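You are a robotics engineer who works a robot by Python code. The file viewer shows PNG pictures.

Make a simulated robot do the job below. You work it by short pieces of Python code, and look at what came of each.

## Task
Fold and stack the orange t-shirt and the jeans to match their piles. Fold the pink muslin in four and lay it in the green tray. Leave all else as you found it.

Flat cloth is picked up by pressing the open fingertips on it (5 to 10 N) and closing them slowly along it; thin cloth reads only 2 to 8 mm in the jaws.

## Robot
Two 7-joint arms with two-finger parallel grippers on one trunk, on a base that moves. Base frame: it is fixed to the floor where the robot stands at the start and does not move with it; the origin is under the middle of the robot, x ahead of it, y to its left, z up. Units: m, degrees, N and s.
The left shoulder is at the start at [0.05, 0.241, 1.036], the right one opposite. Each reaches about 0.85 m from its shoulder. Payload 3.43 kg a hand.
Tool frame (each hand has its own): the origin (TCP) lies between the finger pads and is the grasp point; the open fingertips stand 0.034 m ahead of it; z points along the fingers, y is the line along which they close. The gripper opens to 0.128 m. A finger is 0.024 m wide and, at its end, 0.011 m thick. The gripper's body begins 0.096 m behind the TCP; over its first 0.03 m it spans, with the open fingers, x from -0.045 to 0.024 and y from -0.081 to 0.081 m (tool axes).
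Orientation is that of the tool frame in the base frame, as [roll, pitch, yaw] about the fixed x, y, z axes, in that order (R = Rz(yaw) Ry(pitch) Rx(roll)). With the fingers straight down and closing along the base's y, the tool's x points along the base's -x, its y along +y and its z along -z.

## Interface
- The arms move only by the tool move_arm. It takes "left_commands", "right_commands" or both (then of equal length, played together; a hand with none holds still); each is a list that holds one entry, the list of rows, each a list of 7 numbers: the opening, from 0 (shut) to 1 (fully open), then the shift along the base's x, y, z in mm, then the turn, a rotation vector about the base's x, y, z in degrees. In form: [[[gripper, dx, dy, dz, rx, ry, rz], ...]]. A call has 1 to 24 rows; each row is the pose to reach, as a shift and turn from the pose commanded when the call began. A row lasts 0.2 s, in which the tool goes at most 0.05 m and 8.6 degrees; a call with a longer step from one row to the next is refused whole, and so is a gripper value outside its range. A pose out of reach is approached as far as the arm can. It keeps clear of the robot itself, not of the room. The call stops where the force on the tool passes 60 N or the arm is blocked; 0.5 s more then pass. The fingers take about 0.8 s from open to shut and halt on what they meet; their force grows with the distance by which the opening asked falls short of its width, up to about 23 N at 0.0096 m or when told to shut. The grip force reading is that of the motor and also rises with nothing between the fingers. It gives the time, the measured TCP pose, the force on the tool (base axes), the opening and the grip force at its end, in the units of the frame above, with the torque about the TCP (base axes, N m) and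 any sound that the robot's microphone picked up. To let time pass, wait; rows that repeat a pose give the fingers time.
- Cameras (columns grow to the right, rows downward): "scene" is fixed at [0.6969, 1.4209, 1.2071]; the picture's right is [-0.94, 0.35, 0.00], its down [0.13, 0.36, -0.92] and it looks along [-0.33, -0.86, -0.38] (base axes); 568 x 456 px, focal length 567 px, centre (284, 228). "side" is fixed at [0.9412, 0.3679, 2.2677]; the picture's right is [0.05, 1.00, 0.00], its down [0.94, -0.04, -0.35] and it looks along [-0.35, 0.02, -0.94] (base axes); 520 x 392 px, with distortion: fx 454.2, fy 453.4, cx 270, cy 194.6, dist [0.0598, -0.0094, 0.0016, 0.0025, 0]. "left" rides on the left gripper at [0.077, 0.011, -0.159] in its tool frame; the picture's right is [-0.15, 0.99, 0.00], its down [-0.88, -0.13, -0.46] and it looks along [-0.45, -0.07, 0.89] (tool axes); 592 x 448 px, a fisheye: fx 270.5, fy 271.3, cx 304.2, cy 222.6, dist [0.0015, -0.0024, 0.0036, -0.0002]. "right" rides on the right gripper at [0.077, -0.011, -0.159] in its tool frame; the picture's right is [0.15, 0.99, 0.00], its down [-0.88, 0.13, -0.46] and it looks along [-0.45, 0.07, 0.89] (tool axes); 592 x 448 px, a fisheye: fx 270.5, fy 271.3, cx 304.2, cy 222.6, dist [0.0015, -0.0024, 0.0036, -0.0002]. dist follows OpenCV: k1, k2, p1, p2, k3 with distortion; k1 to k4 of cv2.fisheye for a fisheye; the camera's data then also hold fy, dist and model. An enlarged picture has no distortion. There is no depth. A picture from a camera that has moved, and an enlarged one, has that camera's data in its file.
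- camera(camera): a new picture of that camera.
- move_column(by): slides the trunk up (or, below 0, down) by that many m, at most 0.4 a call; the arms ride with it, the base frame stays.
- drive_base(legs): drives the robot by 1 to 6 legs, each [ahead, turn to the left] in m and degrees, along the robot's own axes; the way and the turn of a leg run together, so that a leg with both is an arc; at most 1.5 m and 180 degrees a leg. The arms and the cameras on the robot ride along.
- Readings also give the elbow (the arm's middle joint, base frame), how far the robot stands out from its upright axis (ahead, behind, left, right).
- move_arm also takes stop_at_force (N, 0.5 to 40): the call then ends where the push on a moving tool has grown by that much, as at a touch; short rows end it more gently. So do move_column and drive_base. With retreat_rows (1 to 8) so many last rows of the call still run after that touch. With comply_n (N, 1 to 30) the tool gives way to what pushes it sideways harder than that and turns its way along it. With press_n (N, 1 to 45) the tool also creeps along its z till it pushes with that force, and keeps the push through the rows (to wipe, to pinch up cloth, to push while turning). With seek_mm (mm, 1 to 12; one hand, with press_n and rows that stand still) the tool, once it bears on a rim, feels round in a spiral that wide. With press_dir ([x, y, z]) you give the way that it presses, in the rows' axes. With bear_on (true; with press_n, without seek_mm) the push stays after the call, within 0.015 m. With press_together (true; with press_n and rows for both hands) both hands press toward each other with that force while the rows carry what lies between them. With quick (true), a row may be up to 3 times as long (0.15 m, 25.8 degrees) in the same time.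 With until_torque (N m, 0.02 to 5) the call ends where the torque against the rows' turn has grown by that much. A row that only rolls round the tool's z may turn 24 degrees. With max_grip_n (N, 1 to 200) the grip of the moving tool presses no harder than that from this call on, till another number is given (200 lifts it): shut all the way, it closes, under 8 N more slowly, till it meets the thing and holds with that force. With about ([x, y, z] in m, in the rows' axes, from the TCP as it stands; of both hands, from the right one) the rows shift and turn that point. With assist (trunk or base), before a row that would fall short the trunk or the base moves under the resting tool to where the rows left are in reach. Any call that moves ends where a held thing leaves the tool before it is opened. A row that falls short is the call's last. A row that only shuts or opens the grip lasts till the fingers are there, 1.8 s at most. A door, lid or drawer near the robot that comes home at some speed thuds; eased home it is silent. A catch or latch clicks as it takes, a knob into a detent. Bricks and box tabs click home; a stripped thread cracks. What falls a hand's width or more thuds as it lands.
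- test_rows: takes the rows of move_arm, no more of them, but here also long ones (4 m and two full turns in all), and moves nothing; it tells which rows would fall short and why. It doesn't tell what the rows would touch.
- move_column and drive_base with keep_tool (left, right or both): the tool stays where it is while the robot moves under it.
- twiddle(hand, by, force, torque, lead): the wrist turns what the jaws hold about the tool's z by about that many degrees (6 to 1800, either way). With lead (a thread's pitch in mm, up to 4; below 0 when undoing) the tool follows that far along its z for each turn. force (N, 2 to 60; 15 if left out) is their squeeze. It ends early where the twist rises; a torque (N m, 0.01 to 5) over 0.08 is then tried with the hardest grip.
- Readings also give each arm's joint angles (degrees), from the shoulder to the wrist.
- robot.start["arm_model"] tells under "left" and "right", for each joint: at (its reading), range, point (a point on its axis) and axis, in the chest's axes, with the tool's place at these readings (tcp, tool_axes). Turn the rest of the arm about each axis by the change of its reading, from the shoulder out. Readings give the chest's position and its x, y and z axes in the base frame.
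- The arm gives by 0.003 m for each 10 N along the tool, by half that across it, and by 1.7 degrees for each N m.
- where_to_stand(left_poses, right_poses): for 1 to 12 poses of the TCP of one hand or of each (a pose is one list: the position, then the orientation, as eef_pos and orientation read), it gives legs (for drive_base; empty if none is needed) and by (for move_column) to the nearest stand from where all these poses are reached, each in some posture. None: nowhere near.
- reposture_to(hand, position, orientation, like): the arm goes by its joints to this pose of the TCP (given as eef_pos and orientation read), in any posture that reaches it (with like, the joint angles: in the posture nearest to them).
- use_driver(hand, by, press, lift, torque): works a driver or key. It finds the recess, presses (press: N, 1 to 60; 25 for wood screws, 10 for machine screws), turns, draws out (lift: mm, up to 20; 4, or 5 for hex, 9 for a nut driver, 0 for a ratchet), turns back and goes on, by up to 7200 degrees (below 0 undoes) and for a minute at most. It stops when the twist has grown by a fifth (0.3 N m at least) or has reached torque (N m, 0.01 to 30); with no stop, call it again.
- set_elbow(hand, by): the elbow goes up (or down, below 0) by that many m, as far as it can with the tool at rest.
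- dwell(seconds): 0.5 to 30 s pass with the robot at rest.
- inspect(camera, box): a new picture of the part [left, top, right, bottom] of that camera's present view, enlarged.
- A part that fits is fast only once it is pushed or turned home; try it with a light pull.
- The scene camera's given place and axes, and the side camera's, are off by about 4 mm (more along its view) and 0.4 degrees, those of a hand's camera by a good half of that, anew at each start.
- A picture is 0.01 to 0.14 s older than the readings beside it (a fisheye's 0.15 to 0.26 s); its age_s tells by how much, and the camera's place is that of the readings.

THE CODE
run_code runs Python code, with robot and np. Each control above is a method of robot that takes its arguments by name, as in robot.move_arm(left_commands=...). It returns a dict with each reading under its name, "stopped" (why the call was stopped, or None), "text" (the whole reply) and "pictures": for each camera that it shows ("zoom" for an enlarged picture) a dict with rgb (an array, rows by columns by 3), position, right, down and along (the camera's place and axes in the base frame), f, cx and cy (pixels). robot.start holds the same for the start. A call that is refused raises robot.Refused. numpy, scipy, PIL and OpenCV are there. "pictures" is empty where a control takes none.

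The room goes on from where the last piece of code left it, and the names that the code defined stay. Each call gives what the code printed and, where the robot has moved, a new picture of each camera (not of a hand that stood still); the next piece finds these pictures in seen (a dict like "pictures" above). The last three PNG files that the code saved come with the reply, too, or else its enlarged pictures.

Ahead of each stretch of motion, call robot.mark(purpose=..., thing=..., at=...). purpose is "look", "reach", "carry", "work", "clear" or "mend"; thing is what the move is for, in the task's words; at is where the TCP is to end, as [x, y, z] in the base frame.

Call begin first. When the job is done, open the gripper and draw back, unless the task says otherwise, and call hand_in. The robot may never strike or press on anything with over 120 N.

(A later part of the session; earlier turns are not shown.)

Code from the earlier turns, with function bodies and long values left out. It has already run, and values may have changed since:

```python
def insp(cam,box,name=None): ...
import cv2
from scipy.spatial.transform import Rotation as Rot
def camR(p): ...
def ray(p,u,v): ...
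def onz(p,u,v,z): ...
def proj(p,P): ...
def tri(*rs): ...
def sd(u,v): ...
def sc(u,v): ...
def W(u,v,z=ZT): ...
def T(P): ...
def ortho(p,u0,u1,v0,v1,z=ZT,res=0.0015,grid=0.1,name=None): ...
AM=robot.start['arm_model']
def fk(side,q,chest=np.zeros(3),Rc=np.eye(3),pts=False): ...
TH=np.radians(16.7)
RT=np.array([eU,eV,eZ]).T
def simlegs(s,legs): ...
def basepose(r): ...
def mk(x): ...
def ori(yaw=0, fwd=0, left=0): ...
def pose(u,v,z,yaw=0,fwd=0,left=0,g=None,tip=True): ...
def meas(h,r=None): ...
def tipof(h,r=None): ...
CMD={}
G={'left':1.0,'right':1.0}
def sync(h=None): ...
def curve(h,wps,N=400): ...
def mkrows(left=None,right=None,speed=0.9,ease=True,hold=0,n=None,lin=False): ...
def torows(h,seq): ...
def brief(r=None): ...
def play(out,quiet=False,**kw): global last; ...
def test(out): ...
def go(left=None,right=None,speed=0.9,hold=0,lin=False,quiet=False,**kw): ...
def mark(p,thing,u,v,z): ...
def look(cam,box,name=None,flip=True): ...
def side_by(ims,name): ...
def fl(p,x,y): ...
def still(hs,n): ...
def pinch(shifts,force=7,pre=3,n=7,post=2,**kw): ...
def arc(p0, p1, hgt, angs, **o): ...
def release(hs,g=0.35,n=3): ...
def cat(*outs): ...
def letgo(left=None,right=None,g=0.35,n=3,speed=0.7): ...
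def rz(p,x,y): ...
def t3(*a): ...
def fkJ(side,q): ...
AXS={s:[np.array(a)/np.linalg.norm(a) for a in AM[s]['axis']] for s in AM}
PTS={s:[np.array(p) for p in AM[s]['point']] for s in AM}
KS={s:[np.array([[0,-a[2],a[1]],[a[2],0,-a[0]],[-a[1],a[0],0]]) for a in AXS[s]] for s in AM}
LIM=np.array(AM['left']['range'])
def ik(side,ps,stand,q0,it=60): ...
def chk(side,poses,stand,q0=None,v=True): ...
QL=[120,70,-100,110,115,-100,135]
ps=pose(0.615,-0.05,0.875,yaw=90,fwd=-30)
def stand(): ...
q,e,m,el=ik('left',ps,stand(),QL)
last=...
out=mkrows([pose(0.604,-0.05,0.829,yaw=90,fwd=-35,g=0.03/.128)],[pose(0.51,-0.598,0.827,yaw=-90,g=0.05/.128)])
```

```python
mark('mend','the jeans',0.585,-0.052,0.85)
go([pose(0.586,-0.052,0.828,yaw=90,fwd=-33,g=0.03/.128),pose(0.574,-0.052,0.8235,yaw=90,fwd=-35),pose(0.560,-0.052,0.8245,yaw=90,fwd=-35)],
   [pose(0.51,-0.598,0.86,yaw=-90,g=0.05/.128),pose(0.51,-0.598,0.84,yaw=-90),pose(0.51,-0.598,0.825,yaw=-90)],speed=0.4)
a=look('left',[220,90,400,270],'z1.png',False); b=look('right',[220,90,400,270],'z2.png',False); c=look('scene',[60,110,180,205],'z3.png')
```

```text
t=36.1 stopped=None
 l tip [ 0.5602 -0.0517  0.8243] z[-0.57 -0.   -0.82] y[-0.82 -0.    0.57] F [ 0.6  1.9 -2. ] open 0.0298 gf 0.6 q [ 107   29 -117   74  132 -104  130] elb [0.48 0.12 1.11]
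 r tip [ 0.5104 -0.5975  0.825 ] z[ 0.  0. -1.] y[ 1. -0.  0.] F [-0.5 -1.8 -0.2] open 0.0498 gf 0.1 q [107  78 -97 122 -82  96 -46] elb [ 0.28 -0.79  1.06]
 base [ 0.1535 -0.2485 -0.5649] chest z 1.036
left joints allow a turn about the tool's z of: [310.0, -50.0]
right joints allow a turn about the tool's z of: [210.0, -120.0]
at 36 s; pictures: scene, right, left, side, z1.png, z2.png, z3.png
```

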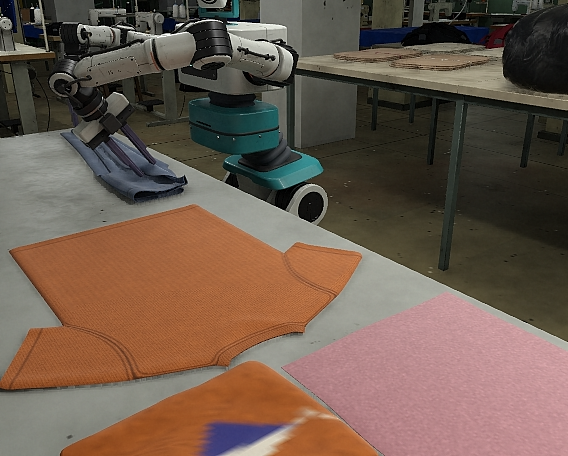

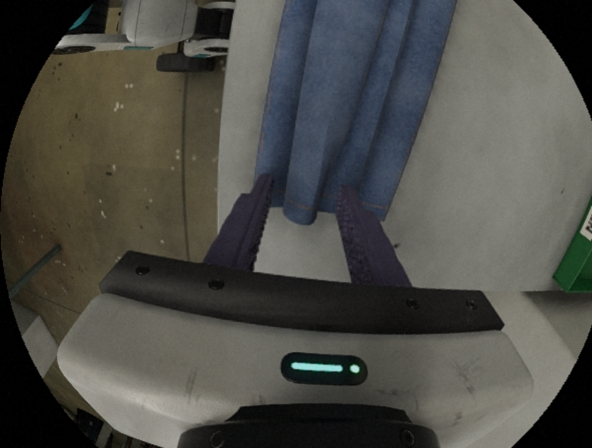

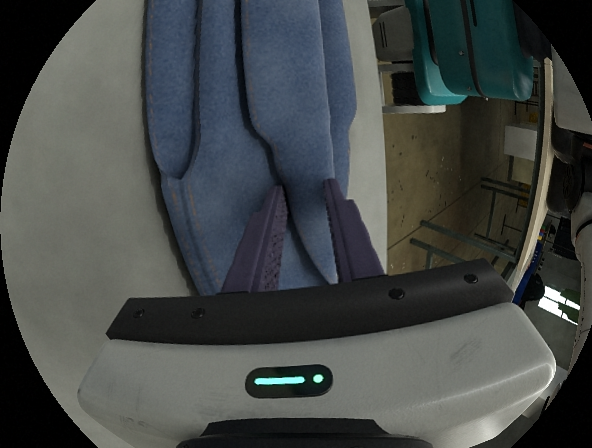

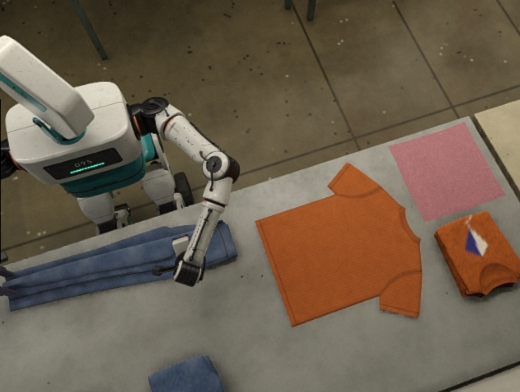

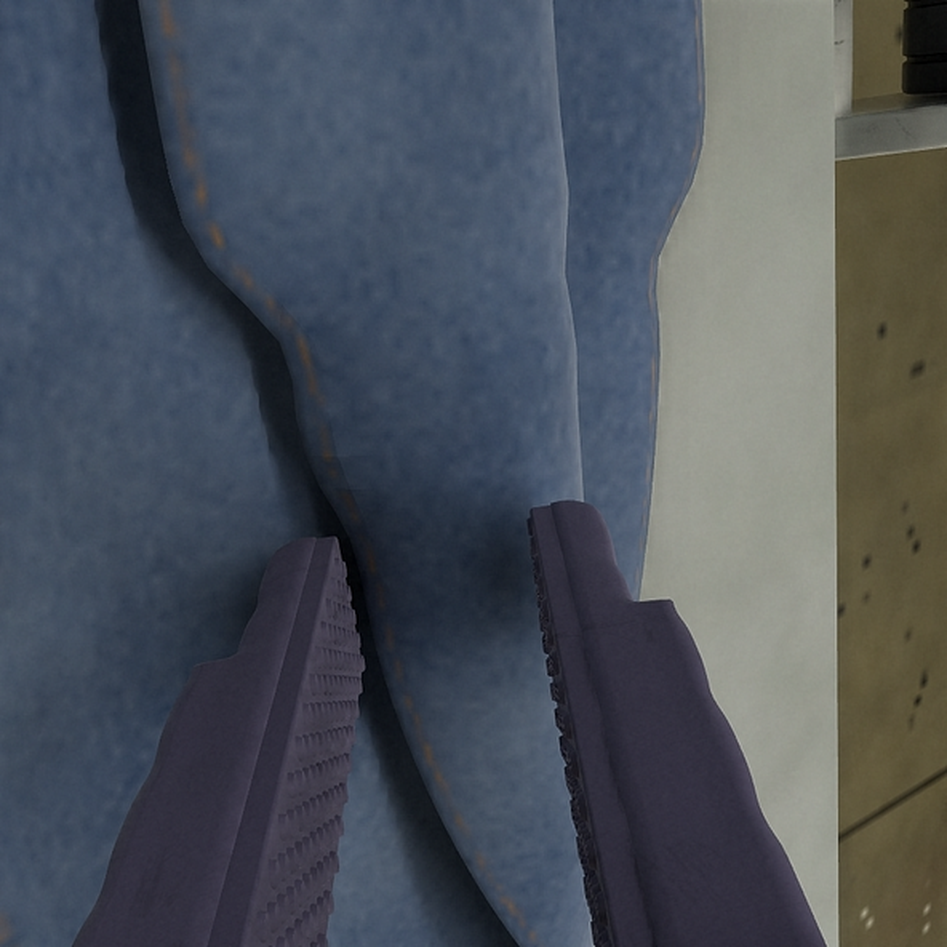

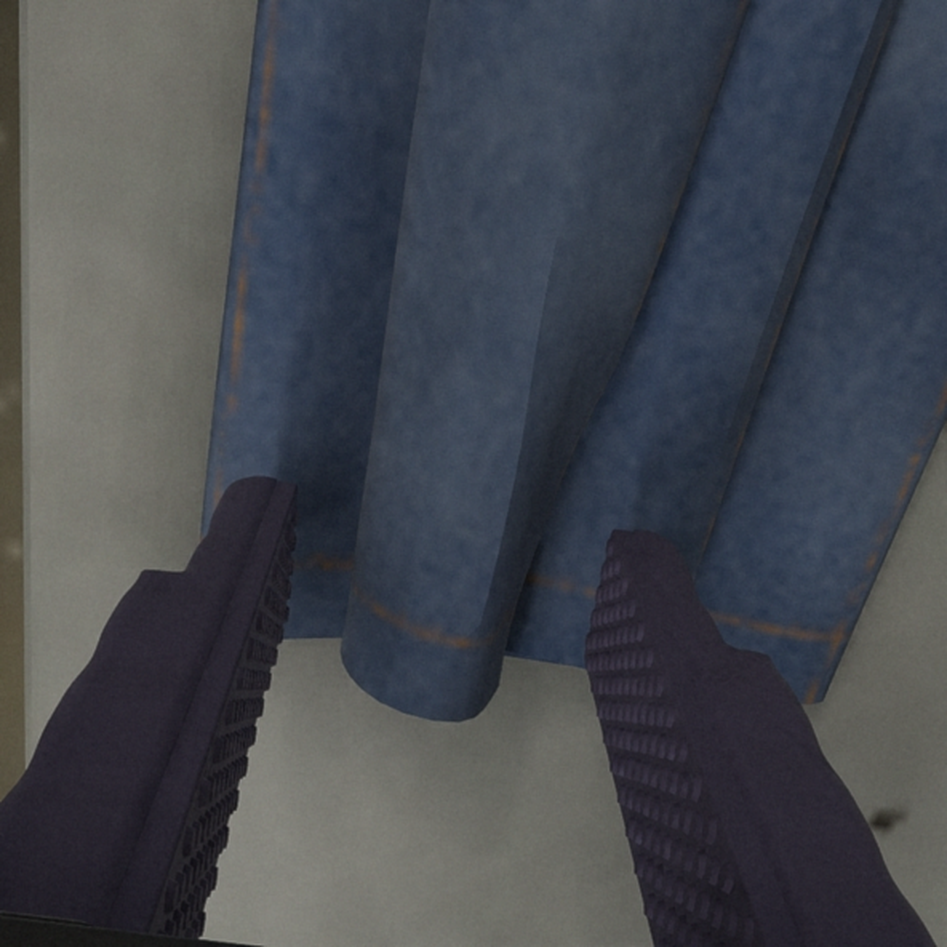

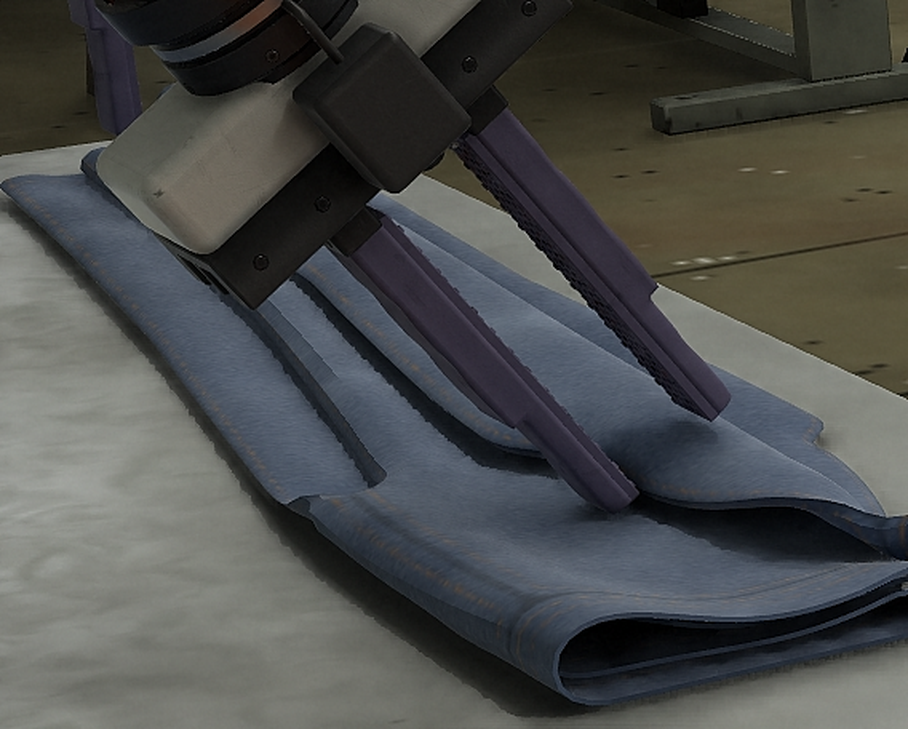

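```python
Zl=look('left',[130,0,390,260])
ortho(Zl,0.44,0.70,-0.3,0.05,z=0.822,res=0.0004,grid=0.02,name='o1.png')
Zs=look('scene',[90,140,190,205],'z1.png')
```

```text
at 36 s; pictures: o1.png, z1.png
```

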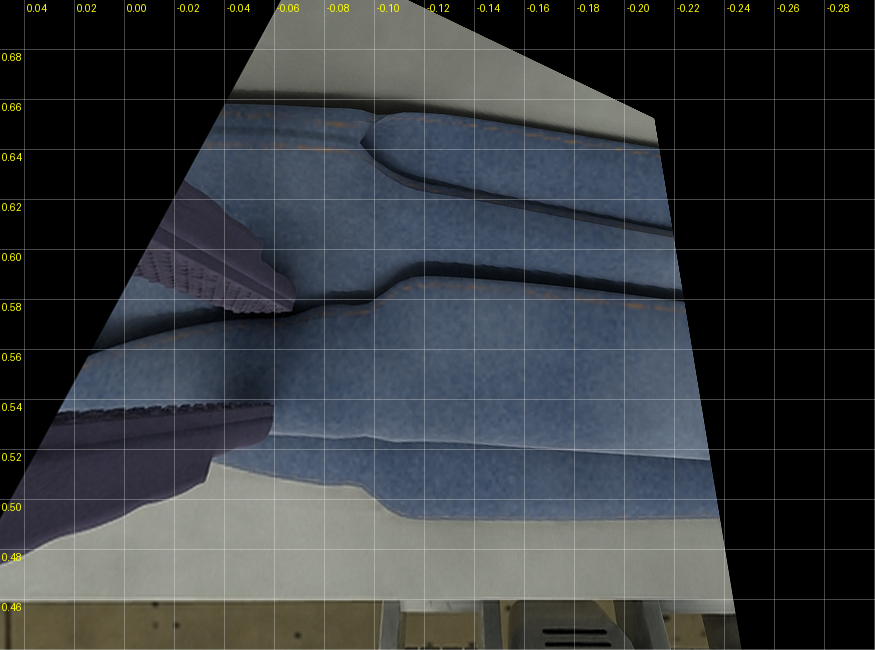

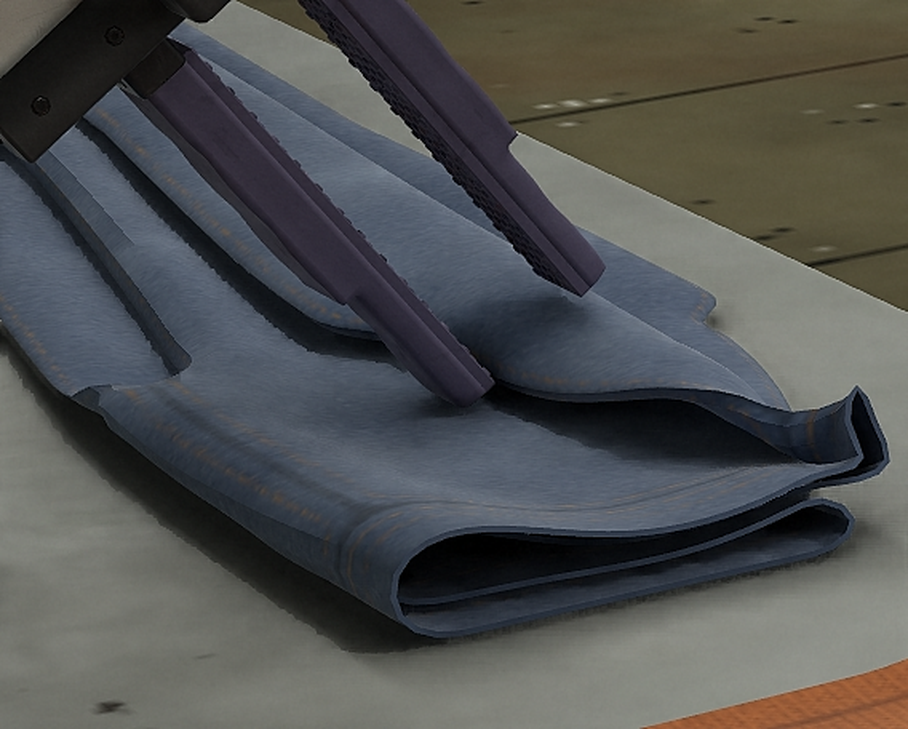

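```python
mark('mend','the jeans',0.565,-0.125,0.848)
go([pose(0.578,-0.065,0.848,yaw=90,fwd=-25,g=0.036/.128),pose(0.583,-0.118,0.845,yaw=90,fwd=-4),pose(0.582,-0.125,0.815,yaw=90,fwd=-2)],speed=0.6,quiet=True)
play(still(['left'],3),press_n=4)
a=look('left',[220,90,400,270],'z1.png',False); c=look('scene',[90,140,190,205],'z3.png')
```

```text
t=39.2 stopped=None
 l tip [ 0.5819 -0.1249  0.8099] z[-0.03 -0.   -1.  ] y[-1.   -0.    0.03] F [0.2 2.5 0.9] open 0.0358 gf 0.0 q [ 118   30 -118  105  113  -74  155] elb [0.45 0.13 1.16]
 r tip [ 0.5101 -0.5976  0.8254] z[ 0.  0. -1.] y[ 1. -0.  0.] F [-0.5 -0.8  0.1] open 0.0498 gf 0.1 q [107  78 -97 122 -82  96 -46] elb [ 0.28 -0.79  1.06]
 base [ 0.1533 -0.2484 -0.5649] chest z 1.037
left joints allow a turn about the tool's z of: [330.0, -30.0]
at 39 s; pictures: scene, left, side, z1.png, z3.png
```

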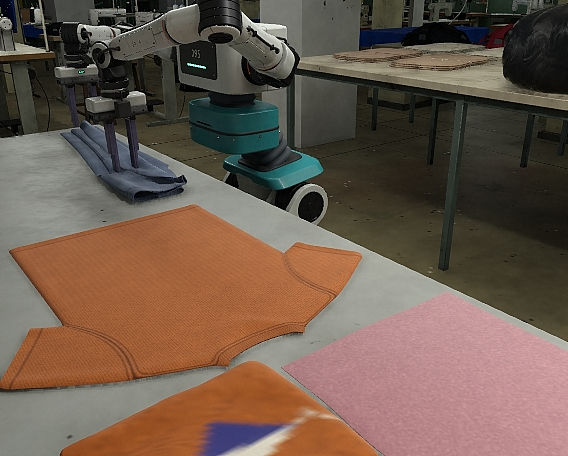

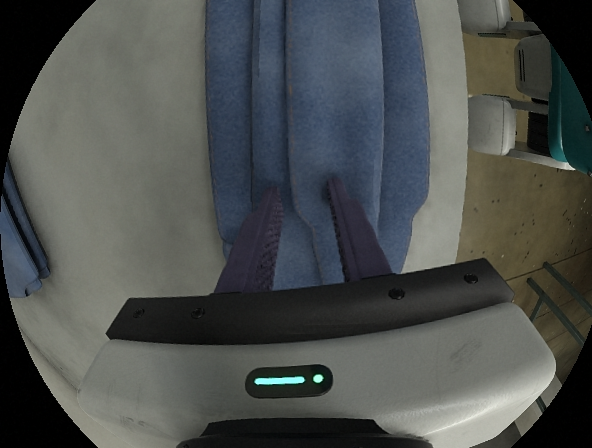

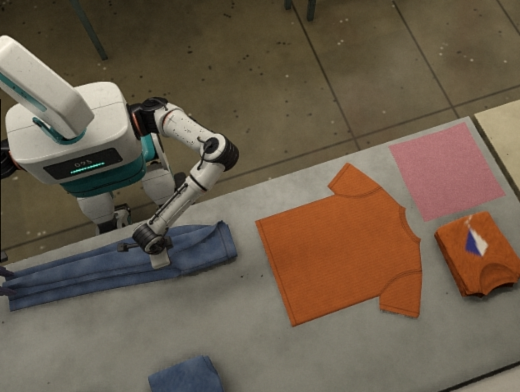

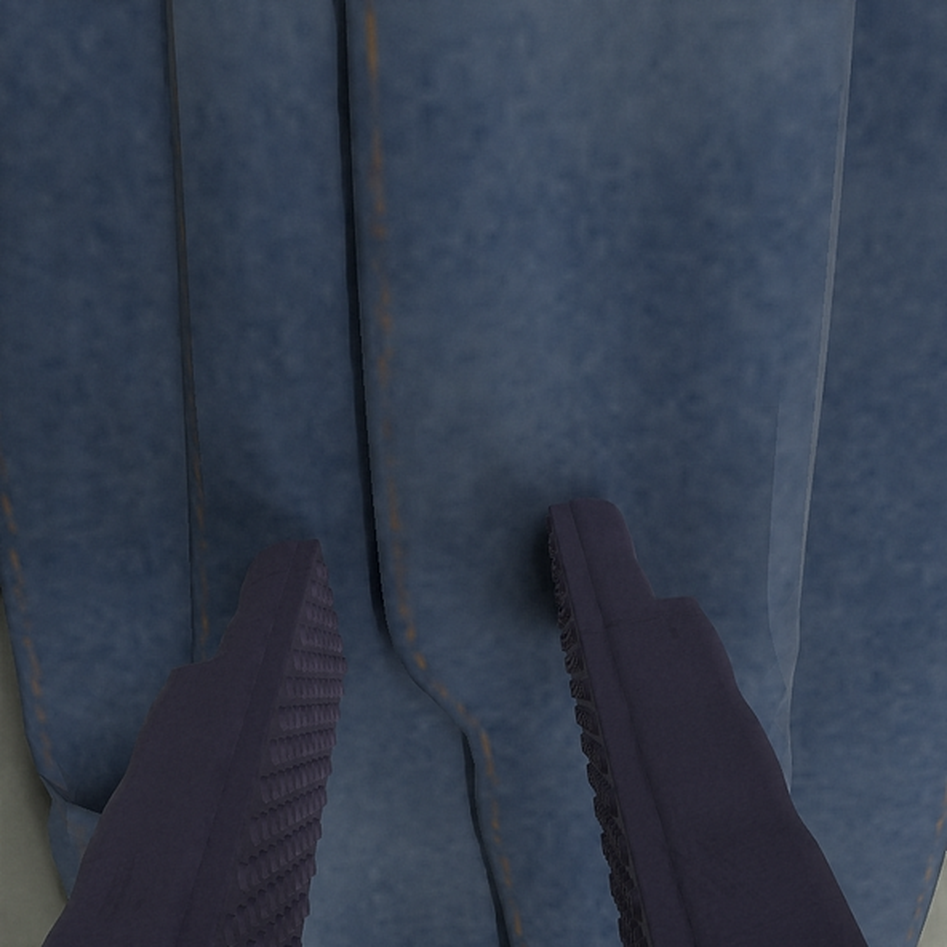

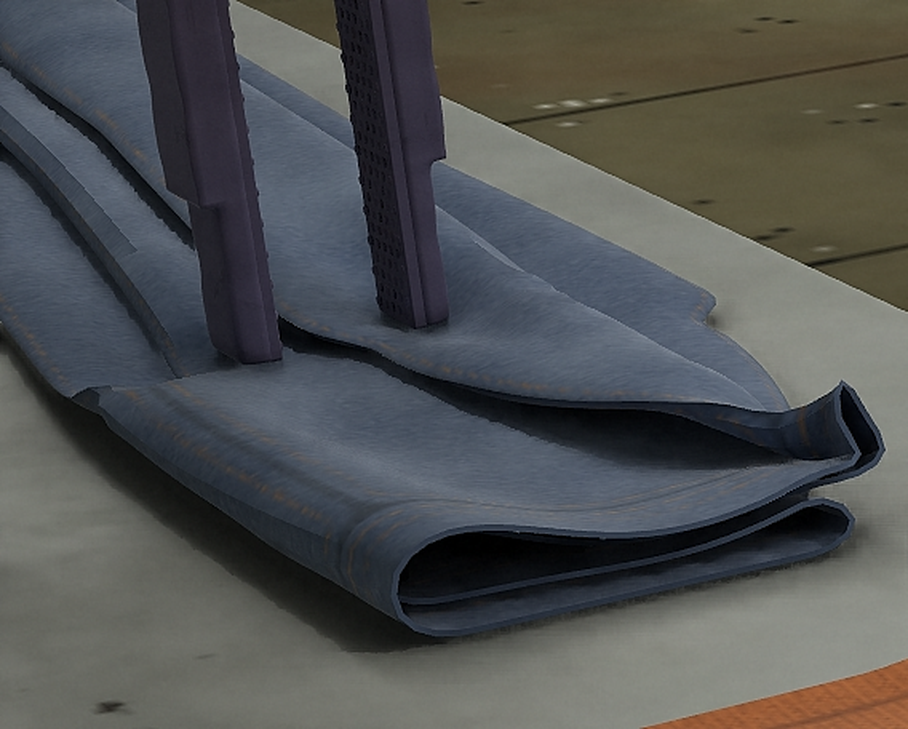

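```python
def closerows(shifts,n=6,post=2):
    out={}
    for h,s in shifts.items():
        p,R=CMD[h]; g0=G[h]; d=RT@np.array([s[0],s[1],s[2] if len(s)>2 else 0])
        seq=[(p+d*i/n,R,g0*(1-i/n)) for i in range(1,n+1)]
        out[h]=seq+[seq[-1]]*post
    return out
play(closerows({'left':(-0.014,0,0),'right':(0,0,0)}))
a=look('left',[220,90,400,270],'z1.png',False)
go([pose(0.563,-0.125,0.85,yaw=90),pose(0.57,-0.125,0.89,yaw=90)],[pose(0.52,-0.598,0.85,yaw=-90),pose(0.545,-0.598,0.875,yaw=-90)],speed=0.5)
b=look('right',[220,20,420,260],'z2.png',False); c=look('scene',[50,90,200,205],'z3.png')
```

```text
t=40.9 stopped=None
 l tip [ 0.5683 -0.125   0.8106] z[-0.03 -0.   -1.  ] y[-1.    0.    0.03] F [ 2.6  1.2 -0.1] open 0.0032 gf 7.6 q [ 119   31 -118  108  113  -73  157] elb [0.45 0.14 1.16]
 r tip [ 0.5099 -0.5976  0.8253] z[ 0.  0. -1.] y[ 1. -0.  0.] F [-0.5 -0.5  0. ] open 0.0078 gf 22.0 q [107  78 -97 122 -82  96 -46] elb [ 0.28 -0.79  1.06]
 base [ 0.1534 -0.2485 -0.5649] chest z 1.037
left joints allow a turn about the tool's z of: [330.0, -30.0]
right joints allow a turn about the tool's z of: [210.0, -120.0]
t=42.2 stopped=None
 l tip [ 0.5698 -0.1245  0.8902] z[ 0.  0. -1.] y[-1.  0. -0.] F [ 1.1  0.7 -2.2] open 0.0032 gf 7.5 q [ 127   32 -113  105  120  -81  155] elb [0.43 0.14 1.2 ]
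 r tip [ 0.5449 -0.5978  0.8752] z[-0.  0. -1.] y[ 1. -0. -0.] F [-1.1  1.3 -0.2] open 0.0070 gf 19.8 q [113  70 -96 111 -77 101 -49] elb [ 0.31 -0.78  1.08]
 base [ 0.1533 -0.2485 -0.5649] chest z 1.036
left joints allow a turn about the tool's z of: [330.0, -40.0]
right joints allow a turn about the tool's z of: [220.0, -120.0]
at 42 s; pictures: scene, right, left, side, z1.png, z2.png, z3.png
```

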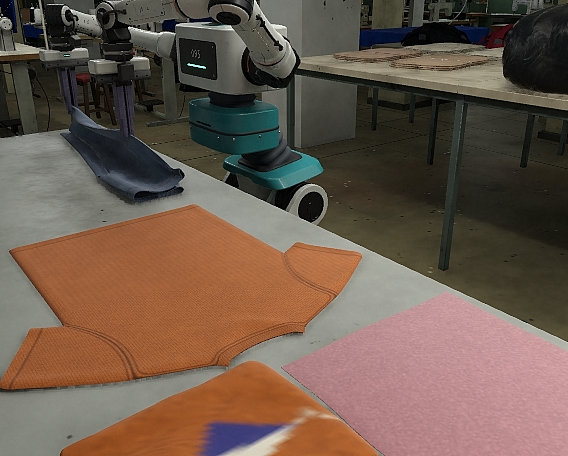

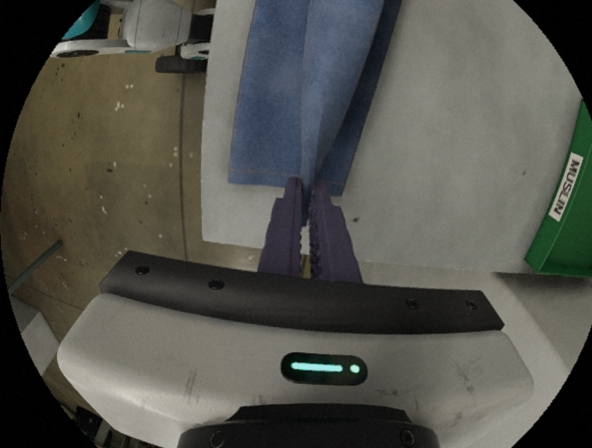

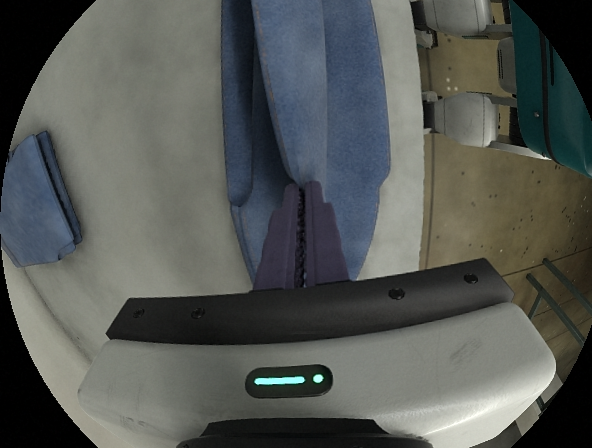

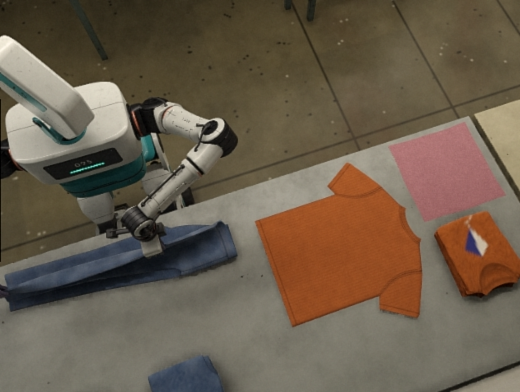

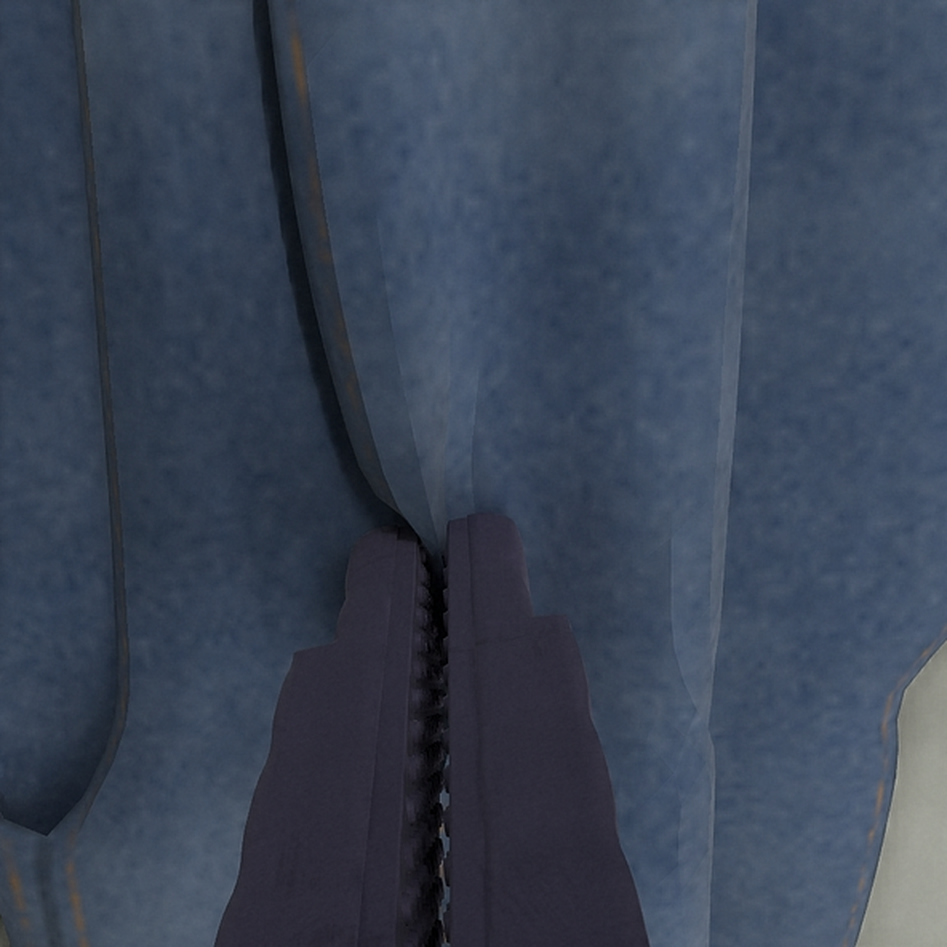

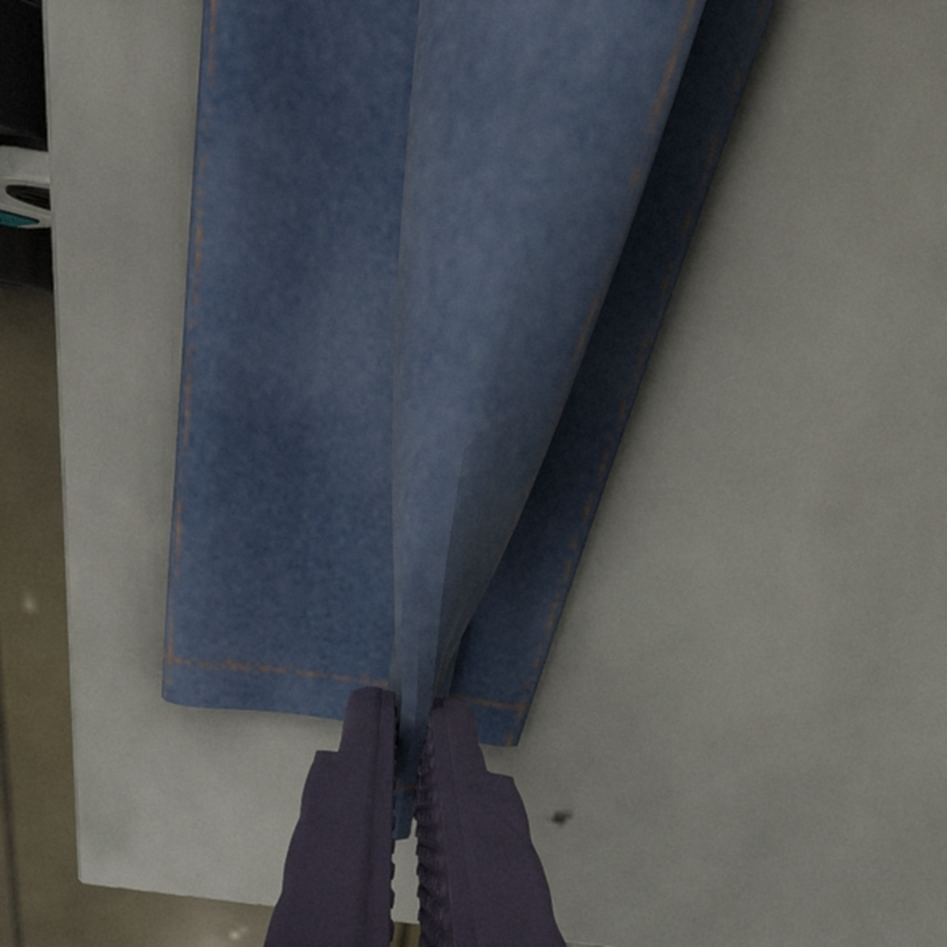

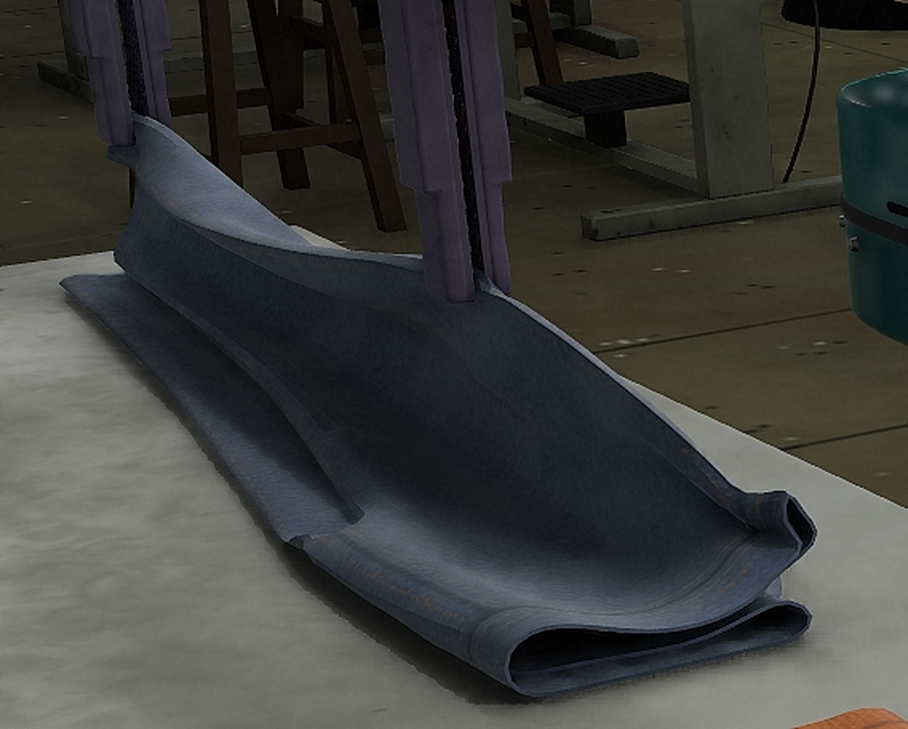

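```python
mark('mend','the jeans',0.60,-0.125,0.97)
out=mkrows([pose(0.62,-0.123,0.95,yaw=90),pose(0.67,-0.122,0.975,yaw=90),pose(0.63,-0.122,0.955,yaw=90)],[pose(0.57,-0.598,0.885,yaw=-90),pose(0.59,-0.598,0.892,yaw=-90),pose(0.575,-0.598,0.878,yaw=-90)],speed=0.4); test(out); play(out)
b=look('side',[0,205,250,325]); ortho(b,0.4,0.8,-0.7,0.15,z=0.82,res=0.0007,grid=0.05,name='o1.png')
b=look('right',[220,20,420,260],'z2.png',False); c=look('scene',[50,70,200,205],'z3.png')
```

```text
every row is in reach
t=44.4 stopped=None
 l tip [ 0.6304 -0.1231  0.9554] z[ 0.  0. -1.] y[-1. -0. -0.] F [ 1.  -1.2 -2.8] open 0.0032 gf 7.6 q [ 127   26 -110   84  123  -92  144] elb [0.44 0.11 1.2 ]
 r tip [ 0.5756 -0.5965  0.8784] z[ 0.    0.01 -1.  ] y[ 1. -0.  0.] F [-0.2  3.3  1.1] open 0.0068 gf 19.6 q [111  66 -95 104 -78 101 -51] elb [ 0.33 -0.77  1.09]
 base [ 0.1534 -0.2485 -0.5649] chest z 1.036
left joints allow a turn about the tool's z of: [320.0, -40.0]
right joints allow a turn about the tool's z of: [220.0, -120.0]
at 45 s; pictures: scene, right, left, side, o1.png, z2.png, z3.png
```

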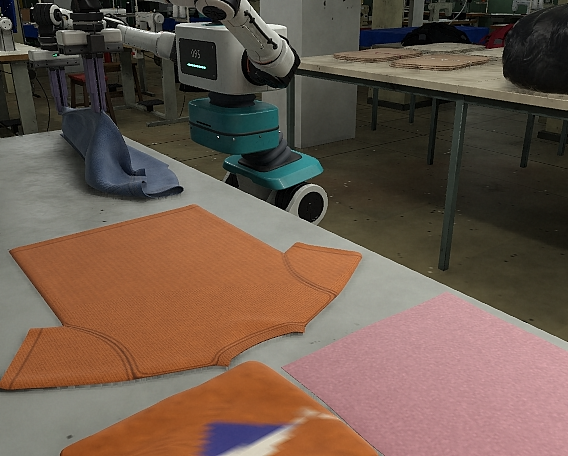

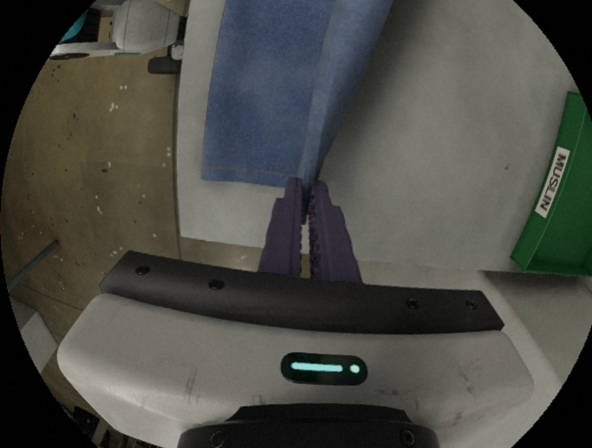

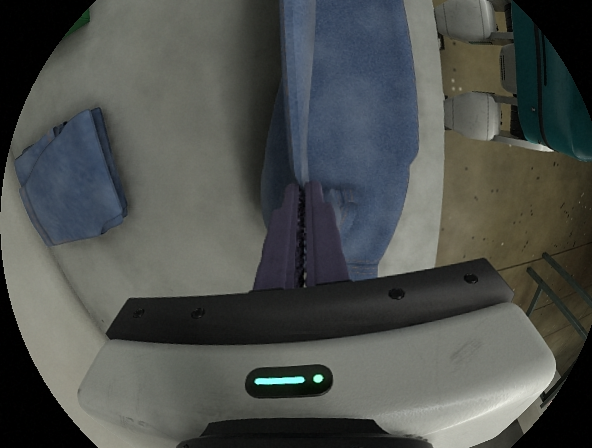

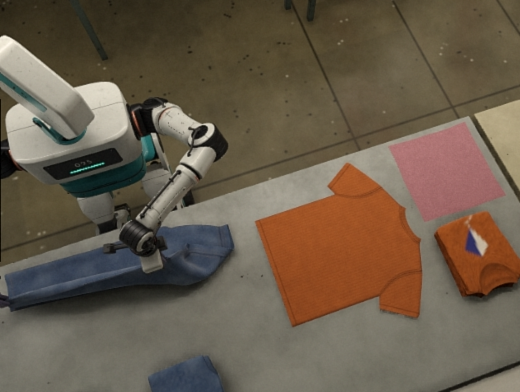

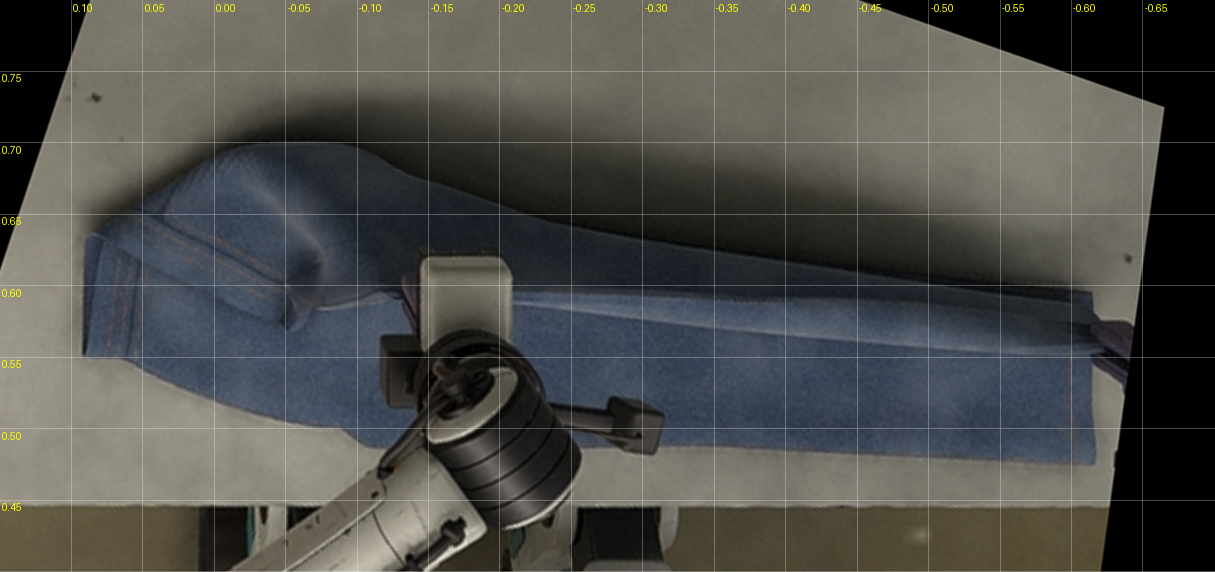

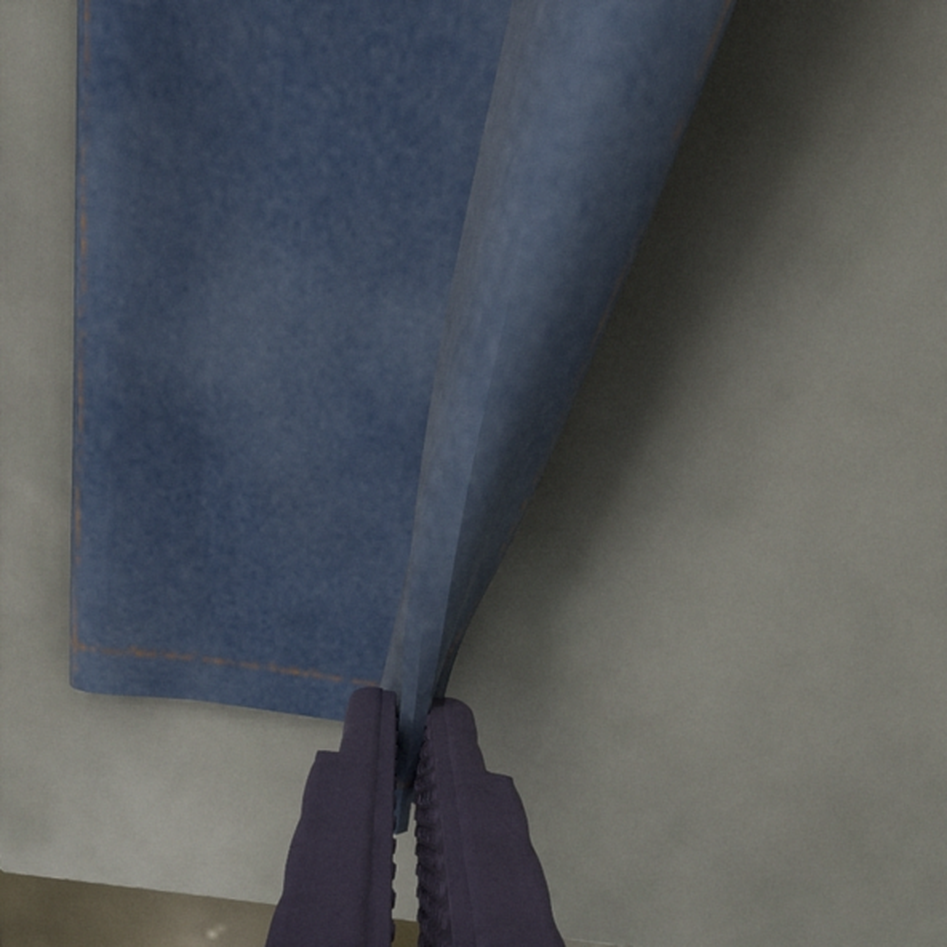

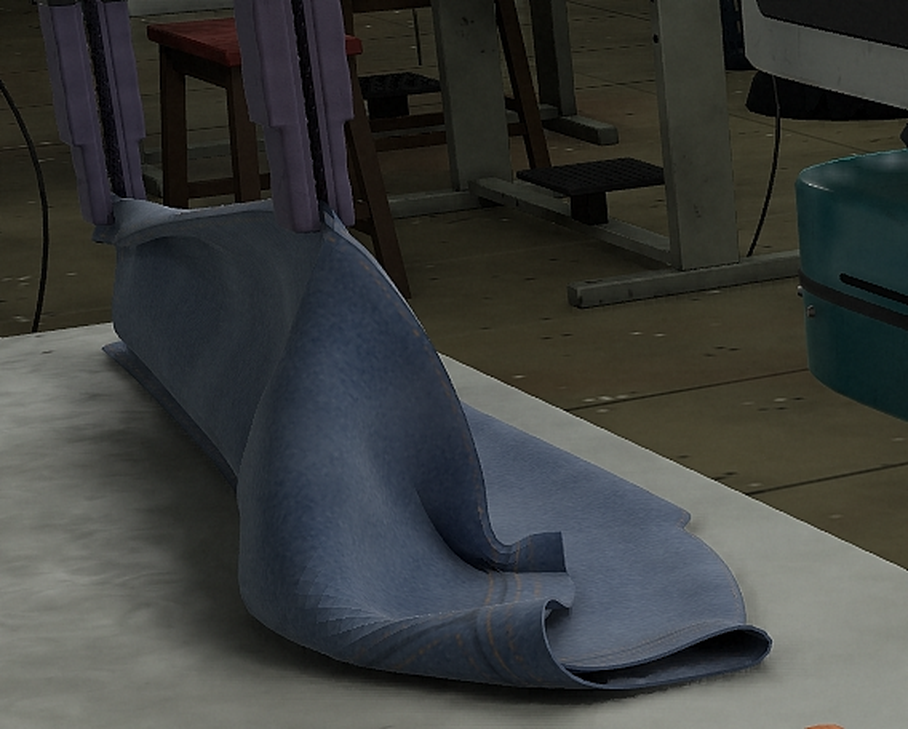

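```python
mark('mend','the jeans',0.505,-0.122,0.865)
out=mkrows([pose(0.58,-0.121,0.945,yaw=90),pose(0.535,-0.121,0.90,yaw=90),pose(0.506,-0.121,0.842,yaw=90,fwd=8)],[pose(0.562,-0.597,0.868,yaw=-90),pose(0.545,-0.597,0.853,yaw=-90),pose(0.53,-0.597,0.836,yaw=-90,fwd=8)],speed=0.4); test(out); play(out)
b=look('side',[0,205,250,325]); ortho(b,0.4,0.8,-0.7,0.15,z=0.82,res=0.0007,grid=0.05,name='o1.png')
b=look('right',[220,20,420,260],'z2.png',False); c=look('scene',[50,90,200,205],'z3.png')
```

```text
every row is in reach
t=47.0 stopped=None
 l tip [ 0.5059 -0.121   0.842 ] z[ 0.14  0.   -0.99] y[-0.99  0.   -0.14] F [ 1.   1.4 -0.7] open 0.0032 gf 7.8 q [ 138   33 -124  130  111  -64  173] elb [0.4  0.15 1.23]
 r tip [ 0.5305 -0.5963  0.8368] z[ 0.14  0.   -0.99] y[0.99 0.   0.14] F [-0.1  1.4 -0.1] open 0.0068 gf 19.5 q [109  80 -96 125 -86  92 -46] elb [ 0.27 -0.79  1.06]
 base [ 0.1535 -0.2483 -0.5649] chest z 1.036
left joints allow a turn about the tool's z of: [350.0, -20.0]
right joints allow a turn about the tool's z of: [210.0, -120.0]
at 47 s; pictures: scene, right, left, side, o1.png, z2.png, z3.png
```

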